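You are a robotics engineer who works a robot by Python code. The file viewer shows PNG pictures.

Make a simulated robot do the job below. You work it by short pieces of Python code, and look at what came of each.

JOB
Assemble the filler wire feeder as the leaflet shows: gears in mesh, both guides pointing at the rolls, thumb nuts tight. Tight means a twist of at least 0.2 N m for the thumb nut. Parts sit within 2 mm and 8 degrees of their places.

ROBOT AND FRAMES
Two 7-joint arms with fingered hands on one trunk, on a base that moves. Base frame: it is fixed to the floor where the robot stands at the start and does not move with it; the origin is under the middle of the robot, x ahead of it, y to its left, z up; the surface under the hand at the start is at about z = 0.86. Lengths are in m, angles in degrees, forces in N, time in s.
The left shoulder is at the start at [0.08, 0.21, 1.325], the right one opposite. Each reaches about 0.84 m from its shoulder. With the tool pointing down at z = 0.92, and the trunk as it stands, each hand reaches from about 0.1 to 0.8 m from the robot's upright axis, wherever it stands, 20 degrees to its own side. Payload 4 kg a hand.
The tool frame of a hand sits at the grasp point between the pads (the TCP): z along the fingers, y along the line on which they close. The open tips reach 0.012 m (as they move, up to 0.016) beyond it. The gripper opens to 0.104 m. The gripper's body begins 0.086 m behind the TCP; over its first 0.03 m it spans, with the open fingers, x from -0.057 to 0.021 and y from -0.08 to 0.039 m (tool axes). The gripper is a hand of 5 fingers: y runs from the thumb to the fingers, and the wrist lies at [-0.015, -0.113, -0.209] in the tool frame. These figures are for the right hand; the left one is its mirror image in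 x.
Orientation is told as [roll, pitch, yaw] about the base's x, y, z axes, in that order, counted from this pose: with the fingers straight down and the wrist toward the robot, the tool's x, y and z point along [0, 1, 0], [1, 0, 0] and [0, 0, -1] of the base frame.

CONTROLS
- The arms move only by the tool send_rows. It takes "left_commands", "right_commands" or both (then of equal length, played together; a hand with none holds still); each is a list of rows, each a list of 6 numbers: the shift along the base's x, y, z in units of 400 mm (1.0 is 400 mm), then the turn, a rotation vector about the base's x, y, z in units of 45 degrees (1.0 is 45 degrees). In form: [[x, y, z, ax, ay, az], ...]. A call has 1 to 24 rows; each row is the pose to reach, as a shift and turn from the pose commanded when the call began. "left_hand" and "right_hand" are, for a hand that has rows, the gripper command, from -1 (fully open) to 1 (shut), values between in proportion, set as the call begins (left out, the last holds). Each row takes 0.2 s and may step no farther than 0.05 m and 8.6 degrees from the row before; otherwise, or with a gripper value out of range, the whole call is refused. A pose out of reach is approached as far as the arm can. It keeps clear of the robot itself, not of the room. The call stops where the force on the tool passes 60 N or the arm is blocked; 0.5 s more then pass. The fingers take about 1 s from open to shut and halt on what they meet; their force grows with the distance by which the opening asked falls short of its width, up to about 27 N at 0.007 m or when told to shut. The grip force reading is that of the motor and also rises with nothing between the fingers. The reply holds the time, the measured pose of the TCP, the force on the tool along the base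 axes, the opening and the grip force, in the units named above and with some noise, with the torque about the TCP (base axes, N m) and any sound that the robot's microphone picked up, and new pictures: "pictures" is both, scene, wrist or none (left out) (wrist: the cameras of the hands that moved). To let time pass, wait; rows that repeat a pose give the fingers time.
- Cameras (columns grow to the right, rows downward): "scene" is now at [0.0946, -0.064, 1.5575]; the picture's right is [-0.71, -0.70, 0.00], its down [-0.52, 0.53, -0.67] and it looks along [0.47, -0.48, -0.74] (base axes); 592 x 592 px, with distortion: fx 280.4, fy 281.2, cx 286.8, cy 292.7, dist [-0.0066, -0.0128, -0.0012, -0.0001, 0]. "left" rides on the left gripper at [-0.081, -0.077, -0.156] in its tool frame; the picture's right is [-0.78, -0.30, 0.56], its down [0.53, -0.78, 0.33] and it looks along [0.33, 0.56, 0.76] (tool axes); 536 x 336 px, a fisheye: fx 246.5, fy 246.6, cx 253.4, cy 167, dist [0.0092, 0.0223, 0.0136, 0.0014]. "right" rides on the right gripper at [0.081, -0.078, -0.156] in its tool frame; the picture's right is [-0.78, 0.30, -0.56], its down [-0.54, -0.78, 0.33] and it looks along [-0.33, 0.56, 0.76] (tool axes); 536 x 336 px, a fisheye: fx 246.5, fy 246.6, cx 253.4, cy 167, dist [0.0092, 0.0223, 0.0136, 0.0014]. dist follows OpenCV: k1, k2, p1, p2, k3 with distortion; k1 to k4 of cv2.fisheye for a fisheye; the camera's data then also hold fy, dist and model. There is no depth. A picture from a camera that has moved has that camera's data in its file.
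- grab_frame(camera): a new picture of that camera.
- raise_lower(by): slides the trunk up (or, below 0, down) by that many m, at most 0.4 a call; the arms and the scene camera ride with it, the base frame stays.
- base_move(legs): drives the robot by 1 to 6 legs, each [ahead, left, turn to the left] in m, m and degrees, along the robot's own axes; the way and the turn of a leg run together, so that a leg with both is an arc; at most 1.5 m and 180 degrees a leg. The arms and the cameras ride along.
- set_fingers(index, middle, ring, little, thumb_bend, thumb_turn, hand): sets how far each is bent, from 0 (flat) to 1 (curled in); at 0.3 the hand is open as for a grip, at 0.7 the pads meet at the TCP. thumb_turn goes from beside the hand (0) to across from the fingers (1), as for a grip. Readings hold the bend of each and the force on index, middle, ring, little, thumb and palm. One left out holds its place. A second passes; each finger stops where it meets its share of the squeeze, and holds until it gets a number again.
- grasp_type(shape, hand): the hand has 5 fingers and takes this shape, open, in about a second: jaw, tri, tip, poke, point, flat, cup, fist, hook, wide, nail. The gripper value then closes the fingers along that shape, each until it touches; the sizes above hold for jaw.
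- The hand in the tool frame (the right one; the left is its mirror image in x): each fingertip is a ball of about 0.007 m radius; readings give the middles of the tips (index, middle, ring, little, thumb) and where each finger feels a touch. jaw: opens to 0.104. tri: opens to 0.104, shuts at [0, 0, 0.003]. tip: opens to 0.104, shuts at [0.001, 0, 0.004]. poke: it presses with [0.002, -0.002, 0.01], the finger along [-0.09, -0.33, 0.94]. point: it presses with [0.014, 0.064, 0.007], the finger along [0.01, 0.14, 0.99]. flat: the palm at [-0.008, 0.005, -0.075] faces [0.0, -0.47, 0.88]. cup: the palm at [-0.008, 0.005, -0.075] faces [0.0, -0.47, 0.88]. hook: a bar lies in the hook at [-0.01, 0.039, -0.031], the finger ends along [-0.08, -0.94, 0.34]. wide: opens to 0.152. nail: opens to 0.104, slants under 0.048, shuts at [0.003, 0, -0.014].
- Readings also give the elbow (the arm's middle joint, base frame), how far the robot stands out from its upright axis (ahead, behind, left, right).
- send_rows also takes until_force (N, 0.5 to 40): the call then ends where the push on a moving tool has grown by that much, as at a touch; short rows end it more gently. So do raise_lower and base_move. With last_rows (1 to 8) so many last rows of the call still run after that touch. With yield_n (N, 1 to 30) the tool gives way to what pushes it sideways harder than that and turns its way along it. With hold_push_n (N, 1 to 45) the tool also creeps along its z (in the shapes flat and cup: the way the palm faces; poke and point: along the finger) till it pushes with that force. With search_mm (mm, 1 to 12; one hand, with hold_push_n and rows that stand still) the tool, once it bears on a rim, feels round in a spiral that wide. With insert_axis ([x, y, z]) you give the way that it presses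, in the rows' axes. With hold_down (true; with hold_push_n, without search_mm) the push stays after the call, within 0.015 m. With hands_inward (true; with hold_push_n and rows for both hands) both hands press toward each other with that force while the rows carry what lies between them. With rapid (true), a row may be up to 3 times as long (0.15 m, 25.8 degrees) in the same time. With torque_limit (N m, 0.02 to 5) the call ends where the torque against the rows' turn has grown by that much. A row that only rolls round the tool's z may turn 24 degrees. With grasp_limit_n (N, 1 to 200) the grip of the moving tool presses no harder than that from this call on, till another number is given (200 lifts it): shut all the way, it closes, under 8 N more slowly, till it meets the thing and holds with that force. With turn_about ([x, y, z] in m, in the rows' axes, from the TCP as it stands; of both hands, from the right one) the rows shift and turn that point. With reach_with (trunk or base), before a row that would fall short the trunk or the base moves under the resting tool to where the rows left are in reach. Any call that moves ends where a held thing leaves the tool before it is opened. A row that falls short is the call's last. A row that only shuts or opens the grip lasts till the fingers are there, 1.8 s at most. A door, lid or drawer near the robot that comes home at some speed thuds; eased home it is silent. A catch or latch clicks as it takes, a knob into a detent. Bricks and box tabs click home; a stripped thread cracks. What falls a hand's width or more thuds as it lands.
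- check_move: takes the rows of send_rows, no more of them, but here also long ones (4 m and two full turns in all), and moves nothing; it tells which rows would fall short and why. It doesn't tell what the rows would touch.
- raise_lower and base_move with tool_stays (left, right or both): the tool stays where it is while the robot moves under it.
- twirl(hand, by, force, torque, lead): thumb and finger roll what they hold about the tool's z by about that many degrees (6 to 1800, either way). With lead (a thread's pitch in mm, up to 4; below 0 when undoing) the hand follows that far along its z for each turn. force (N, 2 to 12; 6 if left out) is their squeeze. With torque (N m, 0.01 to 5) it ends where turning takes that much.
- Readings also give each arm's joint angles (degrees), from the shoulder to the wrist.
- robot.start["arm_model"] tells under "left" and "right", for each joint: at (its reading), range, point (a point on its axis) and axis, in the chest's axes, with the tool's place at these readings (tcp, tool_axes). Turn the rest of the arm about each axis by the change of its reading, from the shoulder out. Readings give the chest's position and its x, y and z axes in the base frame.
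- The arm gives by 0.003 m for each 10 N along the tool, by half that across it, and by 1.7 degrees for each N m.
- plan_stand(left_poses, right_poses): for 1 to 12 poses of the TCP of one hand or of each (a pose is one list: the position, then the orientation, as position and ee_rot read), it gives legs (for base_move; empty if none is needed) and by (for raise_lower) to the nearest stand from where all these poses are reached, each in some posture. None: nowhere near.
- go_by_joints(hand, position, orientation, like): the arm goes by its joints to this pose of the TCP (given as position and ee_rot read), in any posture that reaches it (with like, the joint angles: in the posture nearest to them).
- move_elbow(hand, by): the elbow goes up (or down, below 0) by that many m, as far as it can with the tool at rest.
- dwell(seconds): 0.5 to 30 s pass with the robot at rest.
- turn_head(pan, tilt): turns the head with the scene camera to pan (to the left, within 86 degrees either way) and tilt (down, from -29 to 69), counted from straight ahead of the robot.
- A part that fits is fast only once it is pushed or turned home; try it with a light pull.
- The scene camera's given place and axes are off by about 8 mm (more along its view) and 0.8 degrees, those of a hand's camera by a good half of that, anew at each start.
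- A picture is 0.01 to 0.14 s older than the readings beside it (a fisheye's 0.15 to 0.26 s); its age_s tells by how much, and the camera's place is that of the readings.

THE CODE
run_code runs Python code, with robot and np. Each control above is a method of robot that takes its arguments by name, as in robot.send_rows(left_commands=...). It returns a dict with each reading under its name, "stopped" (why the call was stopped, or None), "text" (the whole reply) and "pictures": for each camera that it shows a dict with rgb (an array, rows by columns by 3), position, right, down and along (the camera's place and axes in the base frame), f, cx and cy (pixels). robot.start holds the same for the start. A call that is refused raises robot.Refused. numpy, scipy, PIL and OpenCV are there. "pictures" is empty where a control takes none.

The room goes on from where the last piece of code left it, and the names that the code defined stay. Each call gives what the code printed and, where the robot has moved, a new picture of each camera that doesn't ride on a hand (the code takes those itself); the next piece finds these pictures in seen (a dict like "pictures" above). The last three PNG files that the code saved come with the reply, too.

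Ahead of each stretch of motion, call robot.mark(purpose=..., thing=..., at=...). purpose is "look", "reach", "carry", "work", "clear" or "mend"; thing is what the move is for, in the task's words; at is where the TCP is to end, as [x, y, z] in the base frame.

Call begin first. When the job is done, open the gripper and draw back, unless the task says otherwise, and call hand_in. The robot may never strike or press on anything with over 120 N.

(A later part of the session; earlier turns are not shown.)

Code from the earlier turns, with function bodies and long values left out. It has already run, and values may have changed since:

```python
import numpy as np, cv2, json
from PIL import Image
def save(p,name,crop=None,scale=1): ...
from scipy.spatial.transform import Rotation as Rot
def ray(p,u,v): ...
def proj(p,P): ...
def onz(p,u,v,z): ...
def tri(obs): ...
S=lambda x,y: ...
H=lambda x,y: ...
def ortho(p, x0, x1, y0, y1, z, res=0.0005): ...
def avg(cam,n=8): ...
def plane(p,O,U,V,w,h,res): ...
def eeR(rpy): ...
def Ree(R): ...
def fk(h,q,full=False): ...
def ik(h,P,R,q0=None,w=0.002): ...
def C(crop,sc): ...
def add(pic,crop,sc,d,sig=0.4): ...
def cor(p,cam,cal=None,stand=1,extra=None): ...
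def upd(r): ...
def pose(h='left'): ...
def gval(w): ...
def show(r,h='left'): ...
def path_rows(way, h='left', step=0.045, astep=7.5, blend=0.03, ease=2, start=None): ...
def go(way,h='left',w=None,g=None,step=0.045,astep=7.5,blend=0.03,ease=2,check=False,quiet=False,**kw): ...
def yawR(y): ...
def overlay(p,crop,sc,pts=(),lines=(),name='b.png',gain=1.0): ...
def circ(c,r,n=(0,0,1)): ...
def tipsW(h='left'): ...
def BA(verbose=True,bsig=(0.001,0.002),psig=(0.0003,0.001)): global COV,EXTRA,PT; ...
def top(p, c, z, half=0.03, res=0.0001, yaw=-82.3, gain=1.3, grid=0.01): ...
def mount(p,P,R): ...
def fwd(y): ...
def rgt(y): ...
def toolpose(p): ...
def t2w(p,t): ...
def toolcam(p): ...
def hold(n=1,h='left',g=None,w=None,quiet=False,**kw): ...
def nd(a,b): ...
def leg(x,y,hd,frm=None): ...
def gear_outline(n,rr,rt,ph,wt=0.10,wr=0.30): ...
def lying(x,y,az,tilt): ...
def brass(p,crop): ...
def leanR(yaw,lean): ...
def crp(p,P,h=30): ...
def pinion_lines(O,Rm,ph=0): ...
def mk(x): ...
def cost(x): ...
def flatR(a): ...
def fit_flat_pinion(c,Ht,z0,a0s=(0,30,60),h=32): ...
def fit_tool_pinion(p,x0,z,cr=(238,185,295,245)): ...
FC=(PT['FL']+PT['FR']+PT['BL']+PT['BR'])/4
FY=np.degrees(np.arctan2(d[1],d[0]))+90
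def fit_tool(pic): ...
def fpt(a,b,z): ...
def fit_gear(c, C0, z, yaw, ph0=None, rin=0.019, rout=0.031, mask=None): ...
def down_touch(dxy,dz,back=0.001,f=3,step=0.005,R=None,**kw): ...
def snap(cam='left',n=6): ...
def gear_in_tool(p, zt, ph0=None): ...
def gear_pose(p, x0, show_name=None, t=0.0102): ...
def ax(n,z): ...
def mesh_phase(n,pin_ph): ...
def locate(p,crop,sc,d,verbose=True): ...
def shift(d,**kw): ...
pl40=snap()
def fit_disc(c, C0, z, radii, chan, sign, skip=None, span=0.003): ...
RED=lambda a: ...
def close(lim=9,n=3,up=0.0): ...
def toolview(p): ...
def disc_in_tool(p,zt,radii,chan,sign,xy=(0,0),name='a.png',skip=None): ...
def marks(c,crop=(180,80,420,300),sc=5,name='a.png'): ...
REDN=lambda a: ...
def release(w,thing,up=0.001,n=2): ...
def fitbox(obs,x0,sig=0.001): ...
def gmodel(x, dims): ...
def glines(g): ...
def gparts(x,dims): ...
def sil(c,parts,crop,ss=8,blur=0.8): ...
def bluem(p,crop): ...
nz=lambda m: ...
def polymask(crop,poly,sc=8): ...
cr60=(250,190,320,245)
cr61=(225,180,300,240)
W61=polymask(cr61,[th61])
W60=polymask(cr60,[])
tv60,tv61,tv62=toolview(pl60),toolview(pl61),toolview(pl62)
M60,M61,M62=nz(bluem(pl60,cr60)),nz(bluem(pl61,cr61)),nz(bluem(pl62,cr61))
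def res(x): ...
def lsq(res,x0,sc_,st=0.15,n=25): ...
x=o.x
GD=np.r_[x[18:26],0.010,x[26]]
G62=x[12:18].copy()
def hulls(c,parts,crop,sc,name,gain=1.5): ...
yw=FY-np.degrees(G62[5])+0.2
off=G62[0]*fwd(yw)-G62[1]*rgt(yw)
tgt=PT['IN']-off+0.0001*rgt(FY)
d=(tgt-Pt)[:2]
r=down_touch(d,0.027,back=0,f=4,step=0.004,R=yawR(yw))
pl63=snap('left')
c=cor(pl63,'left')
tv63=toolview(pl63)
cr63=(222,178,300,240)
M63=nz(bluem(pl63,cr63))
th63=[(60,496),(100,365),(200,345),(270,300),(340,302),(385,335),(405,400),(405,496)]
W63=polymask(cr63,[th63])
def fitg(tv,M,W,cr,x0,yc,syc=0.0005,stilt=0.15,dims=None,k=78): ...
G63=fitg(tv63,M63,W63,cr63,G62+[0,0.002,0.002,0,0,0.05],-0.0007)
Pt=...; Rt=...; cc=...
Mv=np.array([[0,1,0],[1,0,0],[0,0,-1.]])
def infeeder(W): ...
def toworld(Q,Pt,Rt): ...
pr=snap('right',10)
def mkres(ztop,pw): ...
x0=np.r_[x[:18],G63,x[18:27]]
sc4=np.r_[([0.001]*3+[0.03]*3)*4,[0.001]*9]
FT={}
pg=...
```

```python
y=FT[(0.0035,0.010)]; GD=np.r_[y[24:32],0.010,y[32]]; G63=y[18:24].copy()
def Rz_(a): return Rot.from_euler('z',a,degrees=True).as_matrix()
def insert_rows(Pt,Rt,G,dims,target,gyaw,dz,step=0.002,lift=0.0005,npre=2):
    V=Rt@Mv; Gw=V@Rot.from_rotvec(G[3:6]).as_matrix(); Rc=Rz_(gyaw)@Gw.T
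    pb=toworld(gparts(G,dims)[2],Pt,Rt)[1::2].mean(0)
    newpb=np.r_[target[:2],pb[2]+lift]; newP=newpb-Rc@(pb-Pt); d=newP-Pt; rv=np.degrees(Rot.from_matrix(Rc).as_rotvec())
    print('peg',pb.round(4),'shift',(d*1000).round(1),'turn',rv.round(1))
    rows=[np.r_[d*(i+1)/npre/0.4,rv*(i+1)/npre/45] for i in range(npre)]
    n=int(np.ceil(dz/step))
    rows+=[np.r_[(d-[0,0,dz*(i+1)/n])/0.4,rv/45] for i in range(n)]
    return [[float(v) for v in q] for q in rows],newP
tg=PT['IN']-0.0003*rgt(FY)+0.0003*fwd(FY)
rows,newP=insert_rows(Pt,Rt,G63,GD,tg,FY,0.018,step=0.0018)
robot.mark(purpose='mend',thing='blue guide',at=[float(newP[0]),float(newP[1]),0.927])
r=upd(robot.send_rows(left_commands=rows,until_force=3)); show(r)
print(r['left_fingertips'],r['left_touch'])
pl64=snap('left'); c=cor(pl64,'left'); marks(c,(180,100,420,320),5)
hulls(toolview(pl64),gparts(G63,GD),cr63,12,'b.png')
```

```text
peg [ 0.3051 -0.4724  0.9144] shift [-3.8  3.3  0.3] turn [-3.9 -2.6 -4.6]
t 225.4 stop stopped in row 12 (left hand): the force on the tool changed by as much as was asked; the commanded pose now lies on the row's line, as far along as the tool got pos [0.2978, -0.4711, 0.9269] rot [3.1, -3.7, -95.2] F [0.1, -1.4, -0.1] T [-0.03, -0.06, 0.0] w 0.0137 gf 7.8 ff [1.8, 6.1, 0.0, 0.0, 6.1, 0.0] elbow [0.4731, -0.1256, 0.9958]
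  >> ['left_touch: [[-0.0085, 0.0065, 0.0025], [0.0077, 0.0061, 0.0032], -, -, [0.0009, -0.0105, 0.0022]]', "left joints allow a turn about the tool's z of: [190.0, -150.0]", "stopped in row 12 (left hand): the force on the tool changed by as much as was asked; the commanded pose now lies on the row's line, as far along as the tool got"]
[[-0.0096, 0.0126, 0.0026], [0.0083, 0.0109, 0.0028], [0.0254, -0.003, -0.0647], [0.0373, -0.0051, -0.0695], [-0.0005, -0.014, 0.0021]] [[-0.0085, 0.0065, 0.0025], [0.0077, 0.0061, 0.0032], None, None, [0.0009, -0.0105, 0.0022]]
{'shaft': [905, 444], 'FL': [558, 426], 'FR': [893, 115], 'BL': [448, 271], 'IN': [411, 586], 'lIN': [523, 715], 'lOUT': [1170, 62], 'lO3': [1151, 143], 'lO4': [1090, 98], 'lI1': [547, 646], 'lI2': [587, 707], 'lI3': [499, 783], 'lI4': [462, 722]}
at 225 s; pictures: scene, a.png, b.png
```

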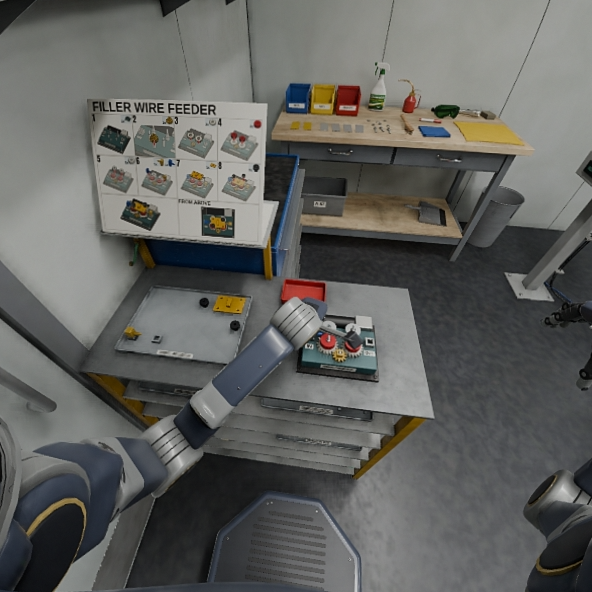

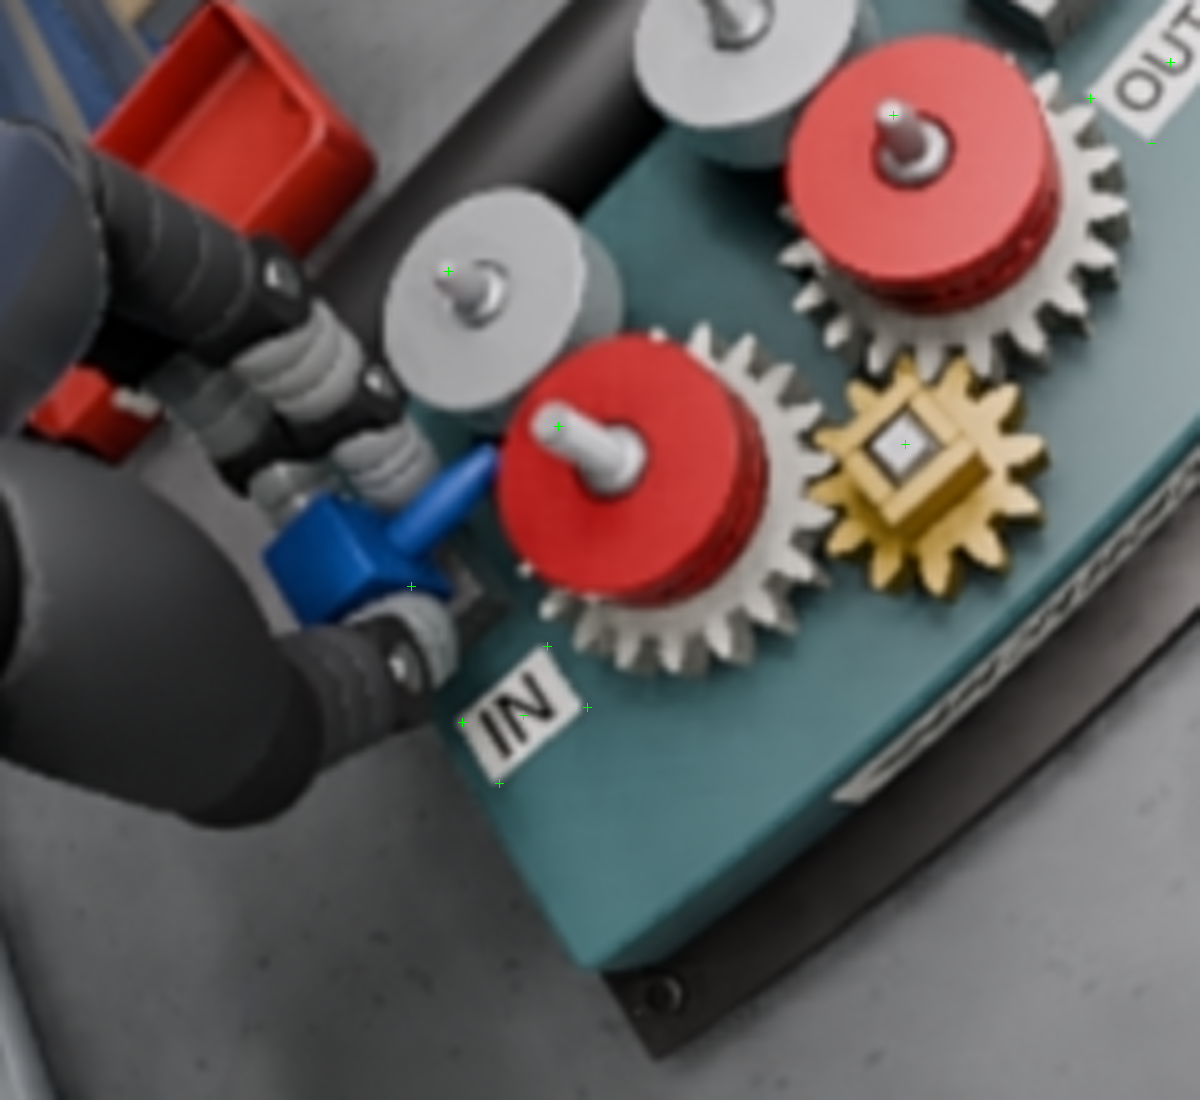

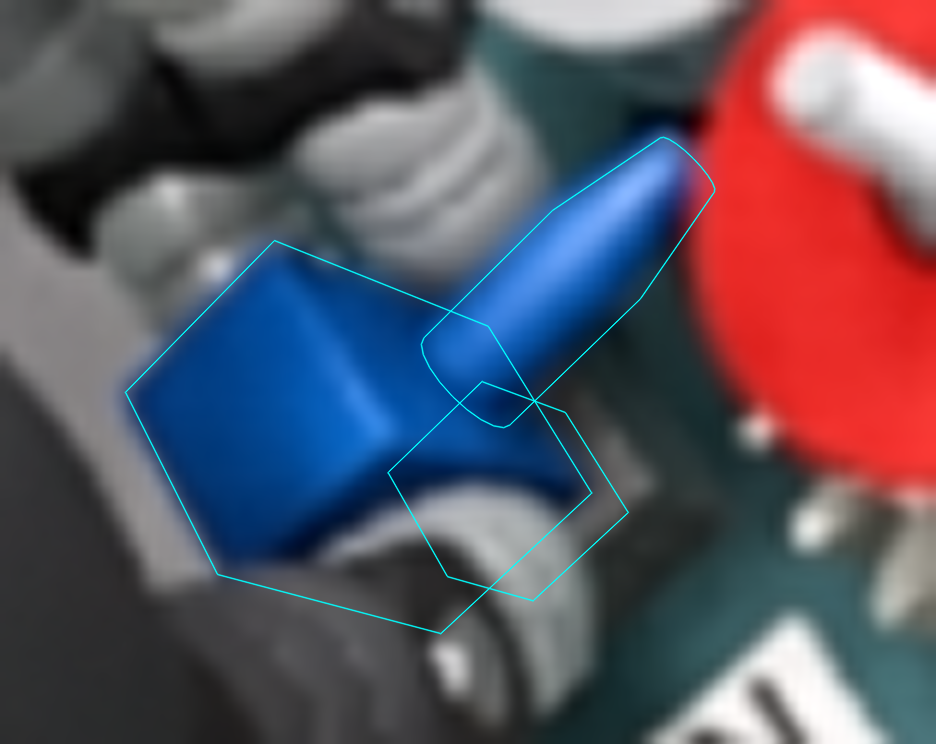

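```python
r=release(0.034,'blue guide',up=0.0)
P,R=pose()
PT['brass']=np.array([0.7648,-0.3640,0.8977])
hov=np.r_[PT['brass'][:2],0.920]
way=[(np.r_[P[:2],0.995],None),(np.r_[hov[:2]-[0.01,0],0.985],yawR(FY+88)),(hov,yawR(FY+90))]
go(way,check=True,step=0.048,astep=8)
print(r['left_finger forces'])
```

```text
t 227.1 stop None pos [0.2976, -0.471, 0.9268] rot [3.1, -3.8, -95.0] F [0.1, -0.8, -1.1] T [-0.02, 0.0, 0.0] w 0.0351 gf 0.2 ff [0.2, 0.0, 0.1, 0.1, 0.1, 0.0] elbow [0.4731, -0.1256, 0.9958]
  >> ['left_mean force: [0.26, -0.56, -0.07]', 'right_mean force: [-0.02, 0.11, 0.05]', "left joints allow a turn about the tool's z of: [190.0, -150.0]"]
17 every row is in reach
left fingertips at the last pose, as now bent (base frame): [[0.789, -0.369, 0.915], [0.788, -0.351, 0.915], [0.754, -0.34, 0.975], [0.752, -0.329, 0.981], [0.74, -0.367, 0.916]]
[0.2, 0.0, 0.1, 0.1, 0.1, 0.0]
at 227 s; pictures: scene
```

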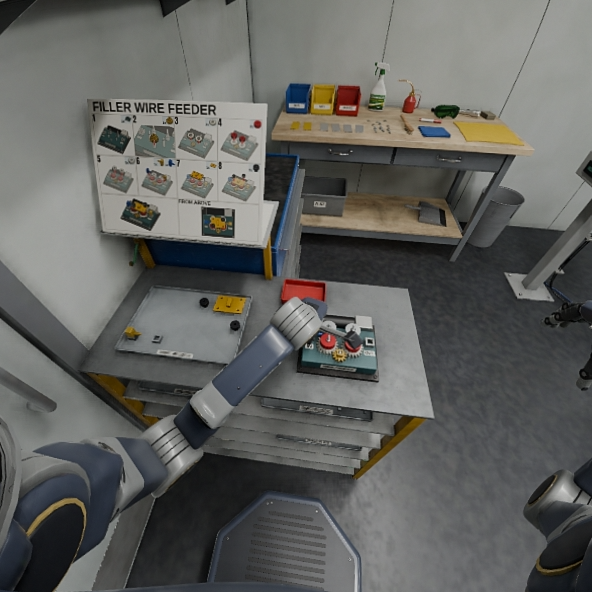

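```python
robot.mark(purpose='reach',thing='brass guide',at=[float(hov[0]),float(hov[1]),0.897])
r=go(way,step=0.048,astep=8,w=0.034)
print(r['left_joint angles'],r['left_fingertips'])
pl65=snap('left'); c=cor(pl65,'left'); print(toolpose(pl65)[0],pose()[0])
cr=crp(c,PT['brass'],50); print(cr)
overlay(c,cr,8,[PT['brass']],name='a.png',gain=1.4)
s=snap('scene'); save(s,'s.png',(280,290,400,400),7)
```

```text
t 231.6 stop None pos [0.7649, -0.3625, 0.9194] rot [-0.1, 0.1, 7.2] F [-0.4, 0.6, -0.8] T [-0.01, 0.03, 0.0] w 0.0351 gf 0.1 ff [0.0, 0.0, 0.0, 0.1, 0.1, 0.0] elbow [0.5285, -0.1184, 1.0041]
  >> ["left joints allow a turn about the tool's z of: [220.0, -110.0]"]
[28.6, 28.9, -9.1, 82.7, -29.8, -95.7, 62.0] [[-0.0086, 0.0234, 0.0044], [0.0089, 0.0233, 0.0036], [0.0245, -0.0073, -0.0553], [0.0355, -0.0082, -0.0623], [0.0004, -0.025, 0.0034]]
[ 0.7646 -0.3628  0.9194] [ 0.7649 -0.3625  0.9194]
(218, 165, 318, 265)
at 232 s; pictures: scene, a.png, s.png
```

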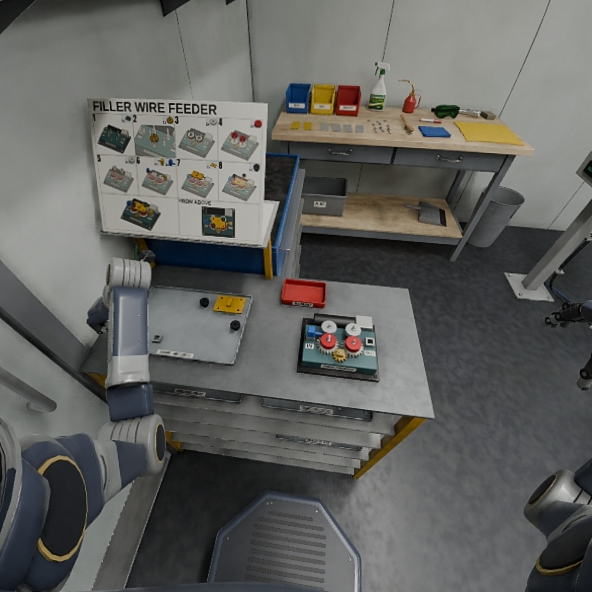

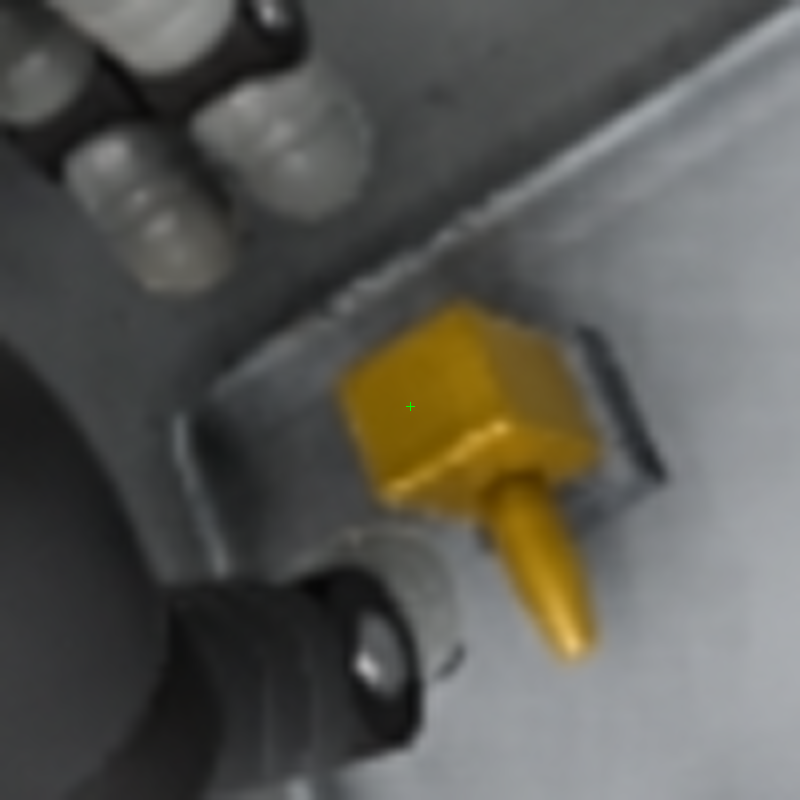

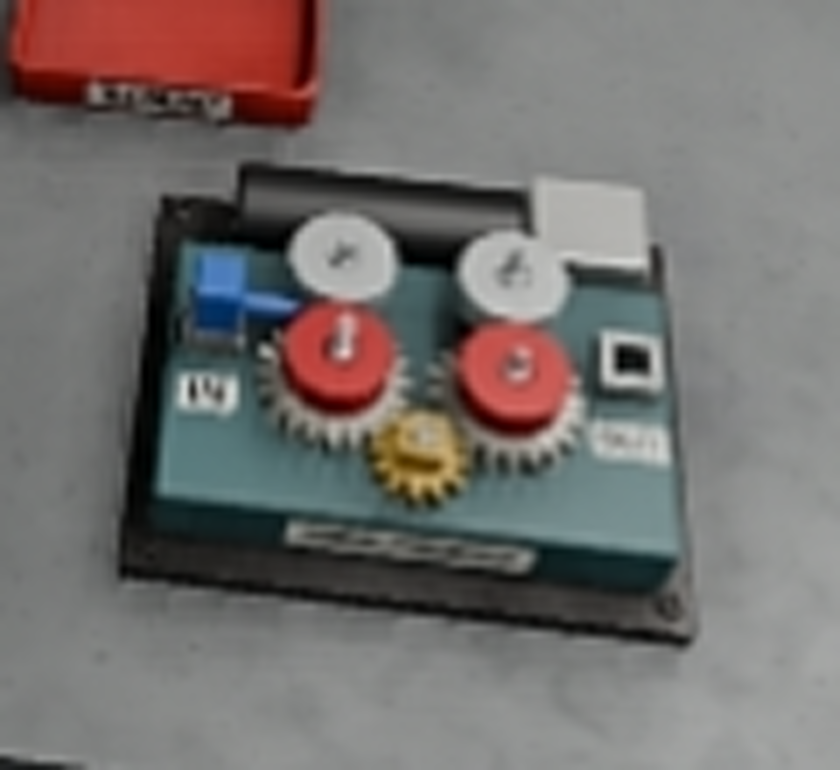

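```python
def yelm(p,crop):
    x0,y0,x1,y1=crop; im=np.asarray(p['rgb'],float)[y0:y1,x0:x1]
    return (0.5*im[...,0]+0.5*im[...,1]-im[...,2])
cr65=(252,195,305,255); cr40=(155,272,208,316)
for nm,p,cr in (('a',pl65,cr65),('b',pl40,cr40)):
    m=yelm(p,cr); im=np.asarray(p['rgb'],float)[cr[1]:cr[3],cr[0]:cr[2]]
    A=cv2.resize(np.clip(im*1.6,0,255).astype(np.uint8),None,fx=8,fy=8,interpolation=cv2.INTER_CUBIC)
    B=cv2.resize(np.clip(m*2+20,0,255).astype(np.uint8),None,fx=8,fy=8,interpolation=cv2.INTER_CUBIC)
    Image.fromarray(np.hstack([A,np.dstack([B]*3)])).save(nm+'.png'); print(np.percentile(m,[5,50,80,90,97]))
nzy=lambda m:np.clip((m-6)/32,0,1)
M65=nzy(yelm(pl65,cr65)); M40=nzy(yelm(pl40,cr40))
def resb(x):
    G=np.r_[x[:3],0,0,x[3]]; dims=np.r_[x[10:18],0.01,0.0001]; out=[]
    for p,M,cr,e in ((pl65,M65,cr65,x[4:7]),(pl40,M40,cr40,x[7:10])):
        c=cor(p,'left',extra=np.r_[e,0,0,0]); out+=[((nzy(66*sil(c,gparts(G,dims),cr)-3)-M)*2).ravel(),e/(0.0006 if p is pl65 else 0.0012)]
    out.append((x[10:18]-GD[:8])/np.array([.0004,.0004,.0005,.001,.003,.001,.004,.001]))
    return np.concatenate(out)
o=lsq(resb,np.r_[PT['brass'],np.radians(FY),np.zeros(6),GD[:8]],np.r_[[0.001]*3,0.03,[0.001]*14]); xb=o.x
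print(xb[:3].round(4),np.degrees(xb[3]).round(1),(xb[4:10]*1000).round(1),(xb[10:]*1000).round(1),o.cost,(o.sd[:3]*1000).round(1))
Pt,Rt=toolpose(pl65); Pt=Pt+xb[4:7]; print('in tool view',((xb[:3]-Pt)@Rt@Mv*1000).round(1),Ree(Rt))
hulls(cor(pl65,'left',extra=np.r_[xb[4:7],0,0,0]),gparts(np.r_[xb[:3],0,0,xb[3]],np.r_[xb[10:18],0.01,0.0001]),cr65,12,'c.png')
```

```text
[-4.     -0.6667 45.9167 74.0083 82.9383]
[-2.5833 -0.9167 38.15   56.25   75.1667]
[ 0.7642 -0.3661  0.9004] -81.9 [ 0.2  0.1 -0.1 -0.7 -0.3  0.3] [15.1 16.5 23.4 15.1 28.6  3.9 19.8  2.3] 18.681275411093882 [0.7 0.7 0.9]
in tool view [ -1.   -3.2 -18.9] [0.0023 0.0822 7.1551]
at 232 s; pictures: a.png, b.png, c.png
```

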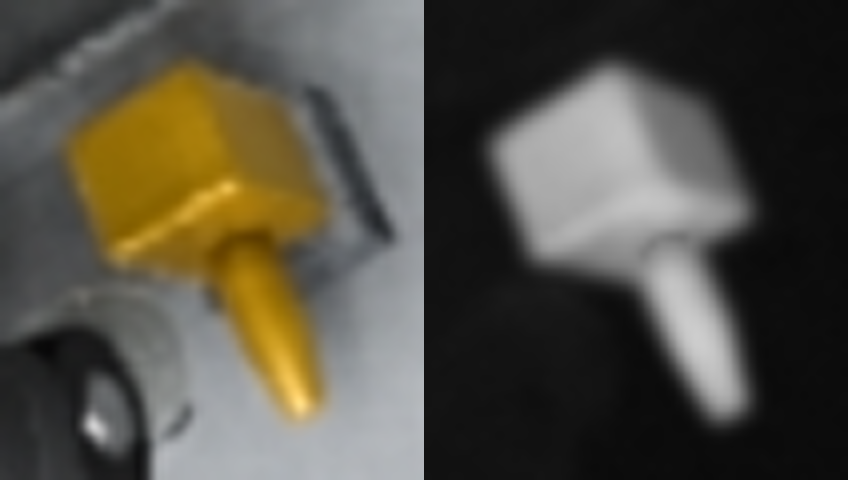

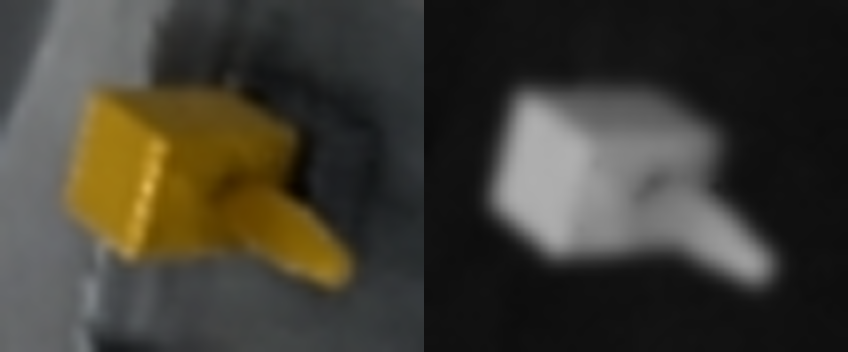

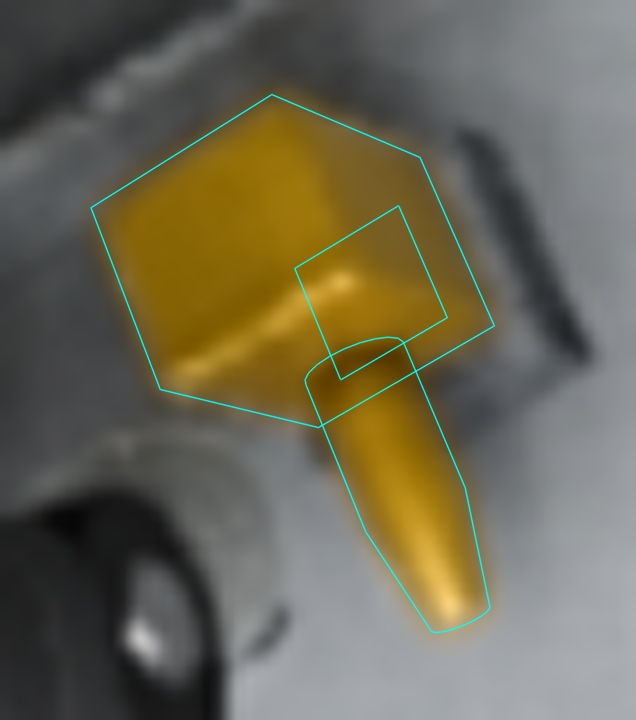

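```python
d=0.0003*fwd(7.2)+0.0026*rgt(7.2)
robot.mark(purpose='reach',thing='brass guide',at=[0.765,-0.3655,0.898])
r=down_touch(d,0.0215,back=0,f=2,step=0.005,R=yawR(7.9))
pl66=snap('left'); tv66=toolview(pl66); cr66=(222,178,300,250)
print(r['left_fingertips'],toolpose(pl66)[0])
GB=np.r_[xb[10:18],0.010,0.0103]
hulls(tv66,gparts(np.r_[-0.0005,0.0002,0.0007,0,0,-np.pi/2],GB)[:2],cr66,12,'a.png')
```

```text
t 233.1 stop None pos [0.7647, -0.3665, 0.8977] rot [0.1, 0.2, 8.1] F [0.2, 0.3, 0.1] T [-0.01, 0.01, 0.02] w 0.0352 gf 0.1 ff [0.1, 0.1, 0.0, 0.0, 0.3, 0.0] elbow [0.5281, -0.1141, 0.9995]
  >> ['left_touch: [-, -, -, -, [0.0005, -0.0278, 0.0122]]', "left joints allow a turn about the tool's z of: [200.0, -100.0]"]
[[-0.0086, 0.0234, 0.0044], [0.0089, 0.0233, 0.0036], [0.0245, -0.0073, -0.0553], [0.0355, -0.0082, -0.0623], [0.0004, -0.025, 0.0034]] [ 0.7638 -0.3658  0.8981]
at 233 s; pictures: scene, a.png
```

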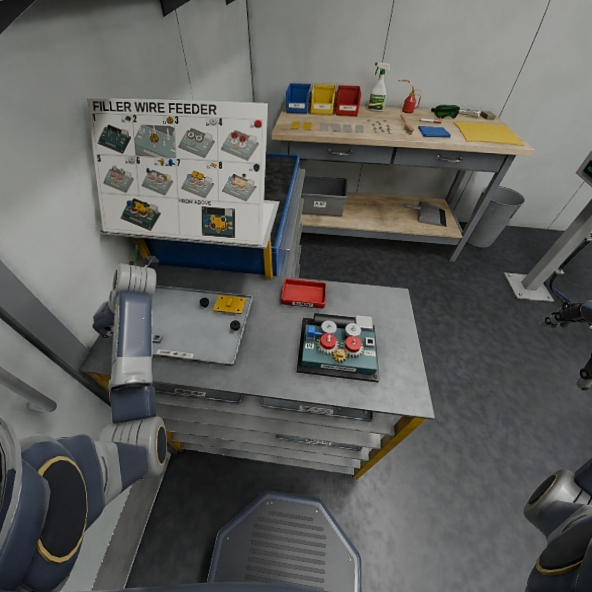

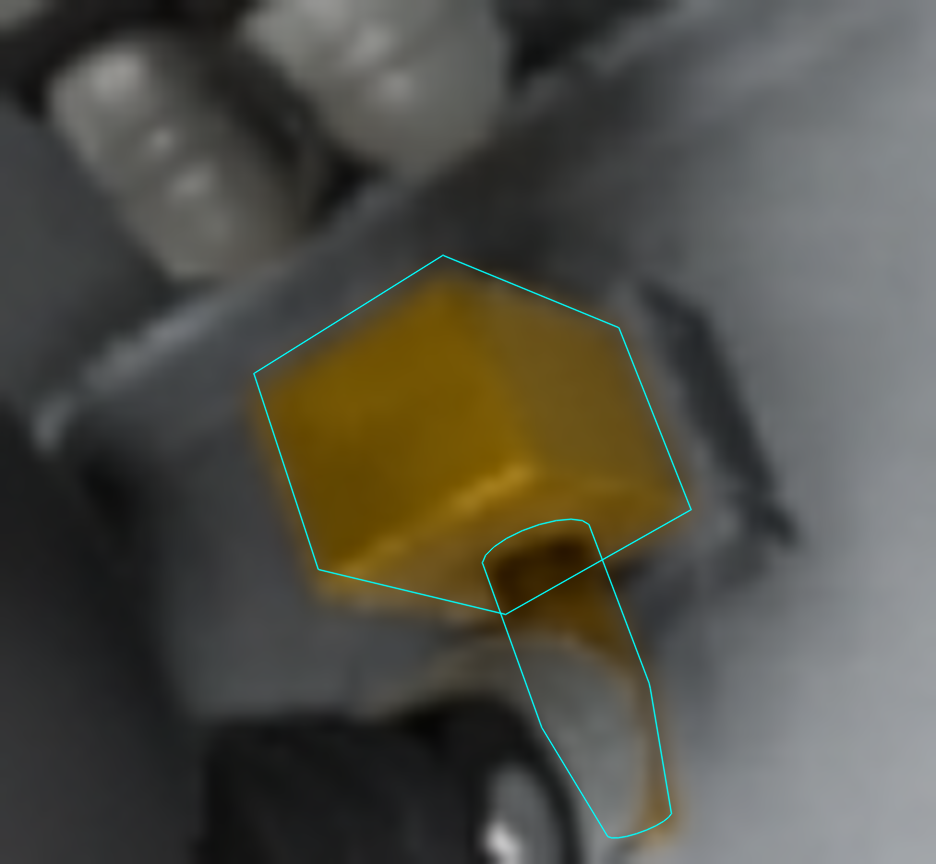

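```python
m=yelm(pl66,cr66); print(np.percentile(m,[5,50,80,90,97]))
M66=np.clip((m-4)/22,0,1); W66=polymask(cr66,[[(0,576),(0,440),(250,430),(330,410),(400,415),(450,470),(470,576)]])
def fitb(tv,M,W,cr,x0,prior,dims,k=1.9,npart=3):
    # x: top centre (toolview), tilt rotvec about X,Y and yaw on top of -90 deg
    def G(x): return np.r_[x[:3],(Rot.from_rotvec([x[3],x[4],0])*Rot.from_rotvec([0,0,x[5]-np.pi/2])).as_rotvec()]
    def res(x): return np.r_[((np.clip(k*sil(tv,gparts(G(x),dims)[:npart],cr)-0.28,0,1)-M)*W).ravel()*2,prior(x)]
    o=lsq(res,np.array(x0,float),np.r_[[0.001]*3,[0.03]*3]); x=o.x
    print((x[:3]*1000).round(1),np.degrees(x[3:]).round(1),'sd',(o.sd[:3]*1000).round(1),np.degrees(o.sd[3:]).round(1),round(o.cost,1)); return G(x),x
for zt in (0.001,0.0025):
    G66,x66=fitb(tv66,M66,W66,cr66,[-0.002,0,zt,0,-0.05,0],lambda x:np.r_[(x[2]-zt)/0.0003,x[3]/0.02],GB,npart=2)
hulls(tv66,gparts(G66,GB)[:2],cr66,12,'a.png')
```

```text
[-3.75   -0.75    3.5833 41.7083 62.7125]
[-1.7  0.8  1.3] [-2.4 -1.   0.1] sd [0.2 0.2 0.3] [0.6 0.7 0.6] 17.2
[-2.5 -0.1  2.8] [-1.8 -2.  -0.4] sd [0.2 0.2 0.3] [0.6 0.7 0.7] 12.0
at 233 s; pictures: a.png
```

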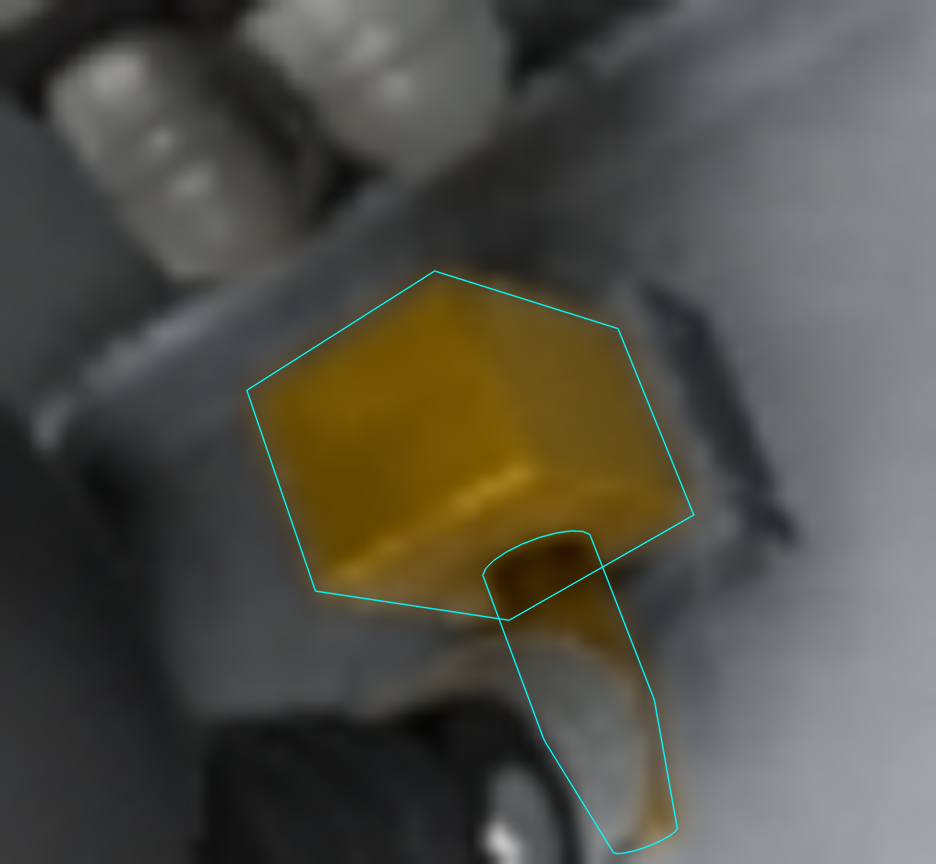

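```python
r=close(lim=9,n=4,up=0.0015)
pl67=snap('left'); tv67=toolview(pl67)
hulls(tv67,gparts(np.r_[-0.001,0.0004,0.0003,0,0,-np.pi/2],GB)[:2],cr66,12,'a.png')
```

```text
t 234.4 stop None pos [0.7656, -0.3661, 0.9003] rot [0.1, 0.2, 8.1] F [1.2, 0.8, 0.3] T [-0.01, -0.01, -0.04] w 0.0126 gf 6.1 ff [1.3, 0.2, 0.0, 0.0, 0.6, 0.0] elbow [0.5281, -0.1141, 0.9995]
  >> ['left_mean force: [-0.17, -0.26, 0.77]', 'left_touch: [[-0.009, 0.0042, 0.0052], -, -, -, [0.0001, -0.0123, 0.0021]]', 'right_mean force: [-0.04, -0.09, -0.26]', "left joints allow a turn about the tool's z of: [200.0, -100.0]"]
[[-0.0083, 0.0099, 0.0032], [0.0091, 0.0112, 0.0037], [0.0245, -0.0073, -0.0553], [0.0355, -0.0082, -0.0623], [-0.0002, -0.0193, 0.0028]]
at 234 s; pictures: scene, a.png
```

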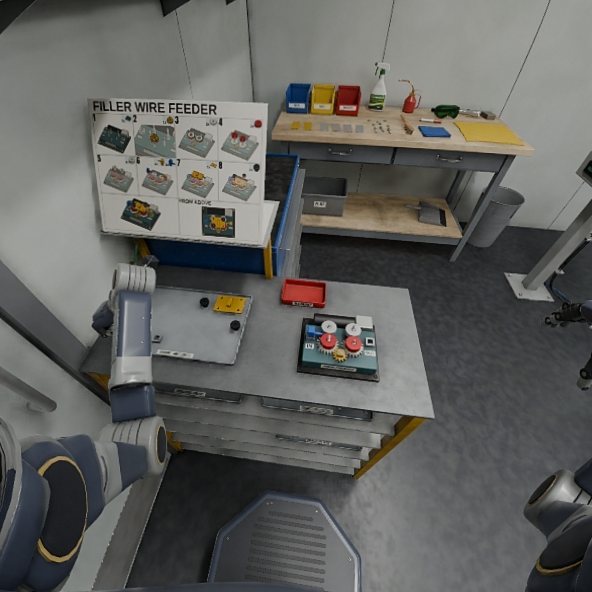

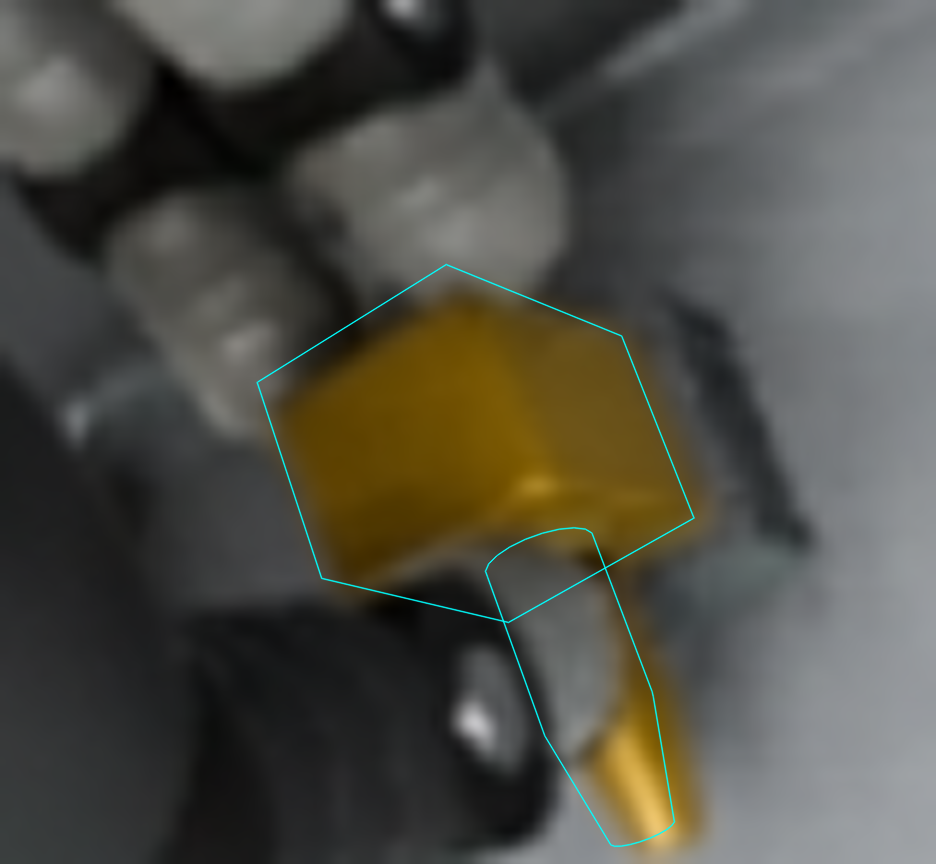

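```python
r=upd(robot.dwell(seconds=0.6)); show(r); print(r['left_fingertips'])
pl67=snap('left'); tv67=toolview(pl67); print(toolpose(pl67)[0])
hulls(tv67,gparts(np.r_[-0.001,0.0004,0.0003,0,0,-np.pi/2],GB)[:2],cr66,12,'a.png')
```

```text
t 235.0 stop None pos [0.7658, -0.3655, 0.9004] rot [0.2, 0.2, 8.1] F [-0.9, -0.9, 0.8] T [0.03, 0.0, -0.01] w 0.0112 gf 9.0 ff [3.6, 5.1, 0.0, 0.1, 10.0, 0.0] elbow [0.5281, -0.1141, 0.9995]
  >> ['left_mean force: [-0.46, -0.01, 0.86]', 'left_touch: [[-0.0092, 0.006, 0.0051], [0.0097, 0.0048, 0.0048], -, -, [-0.0001, -0.0126, 0.0033]]', 'right_mean force: [0.07, 0.09, -0.05]']
[[-0.0084, 0.0105, 0.0039], [0.0087, 0.0098, 0.0048], [0.0251, -0.0064, -0.0598], [0.0363, -0.007, -0.0657], [0.0003, -0.0157, 0.0033]]
[ 0.7647 -0.3657  0.8988]
at 235 s; pictures: scene, a.png
```

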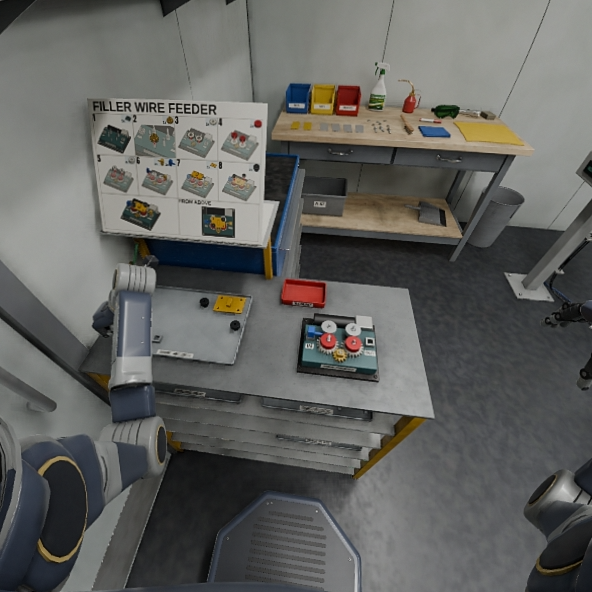

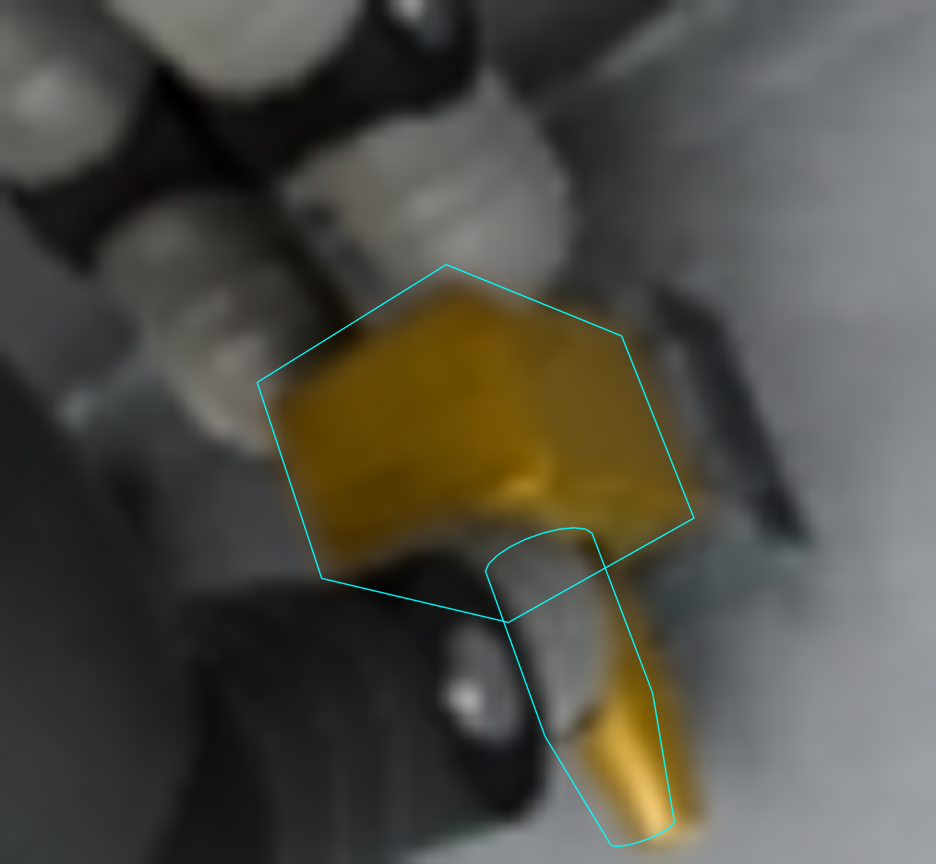

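```python
P,R=pose()
robot.mark(purpose='carry',thing='brass guide',at=[float(PT['OUT'][0]),float(PT['OUT'][1]),0.936])
r=go([(P+[0,0,0.022],None)],step=0.010,ease=1); print(r['left_fingertips'])
pl68=snap('left'); tv68=toolview(pl68)
hulls(tv68,gparts(np.r_[-0.001,0.0004,0.0003,0,0,-np.pi/2],GB),cr66,12,'a.png')
P,R=pose()
mid=np.array([0.47,-0.42,0.995])
hovO=np.r_[PT['OUT'][:2],0.975]
rows=path_rows([(np.r_[P[:2]+[-0.02,0],0.985],yawR(FY+84)),(np.r_[hovO[:2]+[0.02,0],1.0],yawR(FY-86)),(np.r_[hovO[:2],0.957],yawR(FY-90))],step=0.048,astep=8.5,ease=1)
print(len(rows))
print(robot.check_move(left_commands=rows[:24] if len(rows)<=24 else rows[::2]+[rows[-1]])['text'])
```

```text
t 236.3 stop None pos [0.7655, -0.3671, 0.9214] rot [0.1, 0.2, 8.1] F [0.3, 0.2, -0.7] T [-0.02, 0.03, -0.01] w 0.0105 gf 9.3 ff [3.6, 4.9, 0.0, 0.0, 9.3, 0.1] elbow [0.5293, -0.1216, 1.0046]
  >> ['left_touch: [[-0.0087, 0.0054, 0.0034], [0.0085, 0.0055, 0.005], -, -, [-0.0001, -0.0121, 0.0041]]', "left joints allow a turn about the tool's z of: [210.0, -110.0]"]
[[-0.0084, 0.0105, 0.0039], [0.0087, 0.0098, 0.0048], [0.0248, -0.0047, -0.0661], [0.0368, -0.0048, -0.0713], [0.0003, -0.0157, 0.0033]]
23
every row is in reach
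left fingertips at the last pose, as now bent (base frame): [[0.143, -0.482, 0.953], [0.147, -0.5, 0.953], [0.164, -0.513, 1.023], [0.166, -0.525, 1.028], [0.171, -0.487, 0.954]]
at 236 s; pictures: scene, a.png
```

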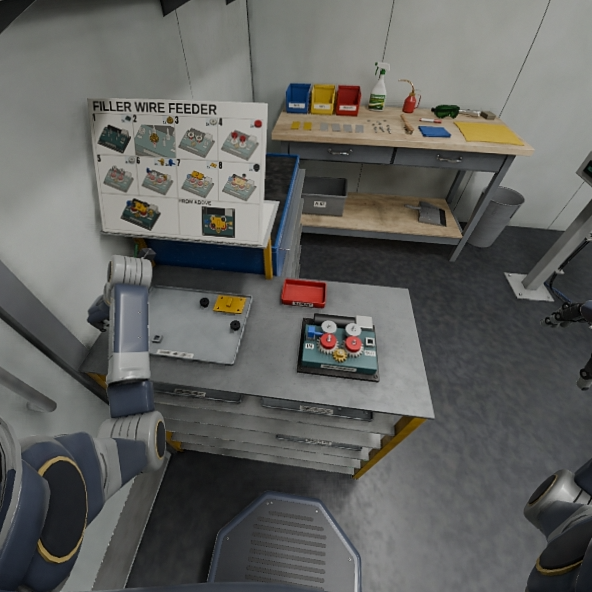

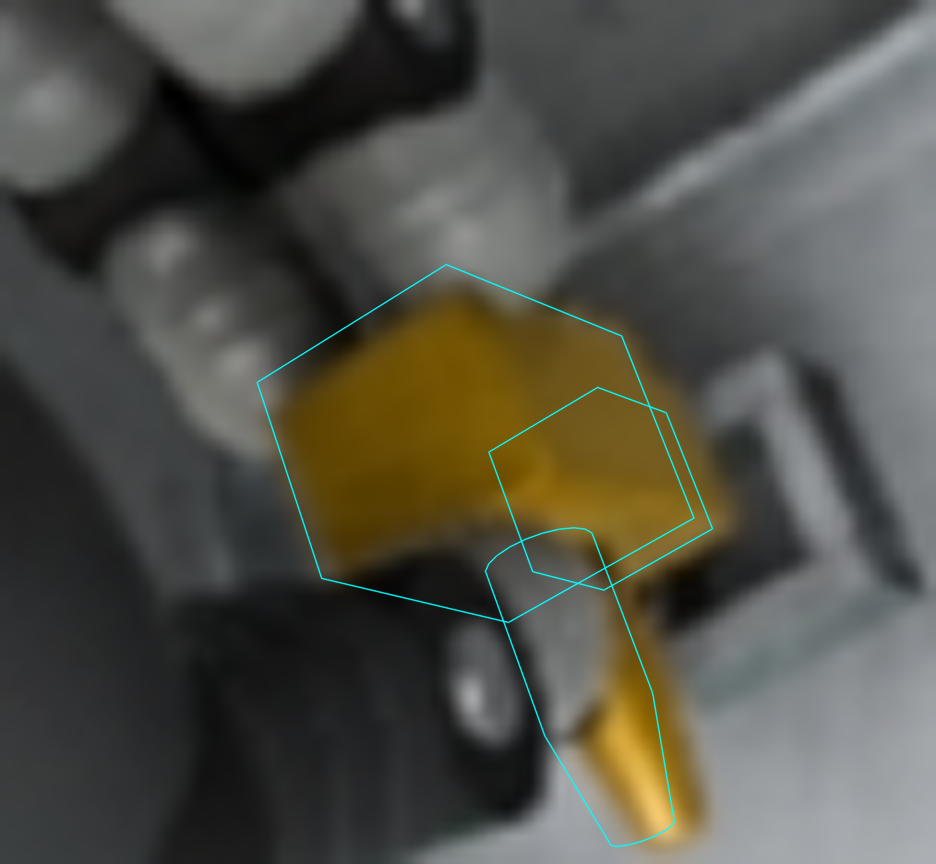

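```python
r=upd(robot.send_rows(left_commands=rows)); show(r); print(r['left_fingertips'],r['left_joint angles'])
pl69=snap('left'); tv69=toolview(pl69); c=cor(pl69,'left'); marks(c,(160,90,400,330),5)
hulls(tv69,gparts(np.r_[-0.001,0.0004,0.0003,0,0,-np.pi/2],GB),cr66,12,'b.png')
pr=snap('right',12); save(pr,'c.png',(0,0,140,150),7)
```

```text
t 241.9 stop None pos [0.155, -0.4901, 0.9562] rot [-0.2, -0.2, -172.5] F [-0.5, 0.1, -0.8] T [0.03, 0.01, 0.03] w 0.0107 gf 9.1 ff [3.4, 5.5, 0.0, 0.0, 9.3, 0.1] elbow [0.4351, -0.2502, 1.0871]
  >> ['left_touch: [[-0.0089, 0.0058, 0.0037], [0.0081, 0.0049, 0.0041], -, -, [0.0002, -0.0112, 0.0027]]', "left joints allow a turn about the tool's z of: [40.0, -160.0]"]
[[-0.0084, 0.0105, 0.0039], [0.008, 0.0093, 0.0042], [0.0246, -0.0046, -0.066], [0.0368, -0.0048, -0.0713], [0.0003, -0.0157, 0.0033]] [-14.4, 53.9, -32.1, 54.2, 54.4, -77.8, -49.9]
{'shaft': [978, 912], 'FL': [861, 1194], 'FR': [721, 814], 'BR': [497, 915], 'OUT': [599, 651], 'lOUT': [740, 597], 'lO1': [686, 555], 'lO2': [740, 522], 'lO3': [797, 638], 'lO4': [738, 671], 'gb1': [295, 778], 'gb2': [423, 708], 'gb4': [347, 956], 'scrBR': [406, 754], 'scrFR': [942, 435]}
at 242 s; pictures: scene, a.png, b.png, c.png
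```

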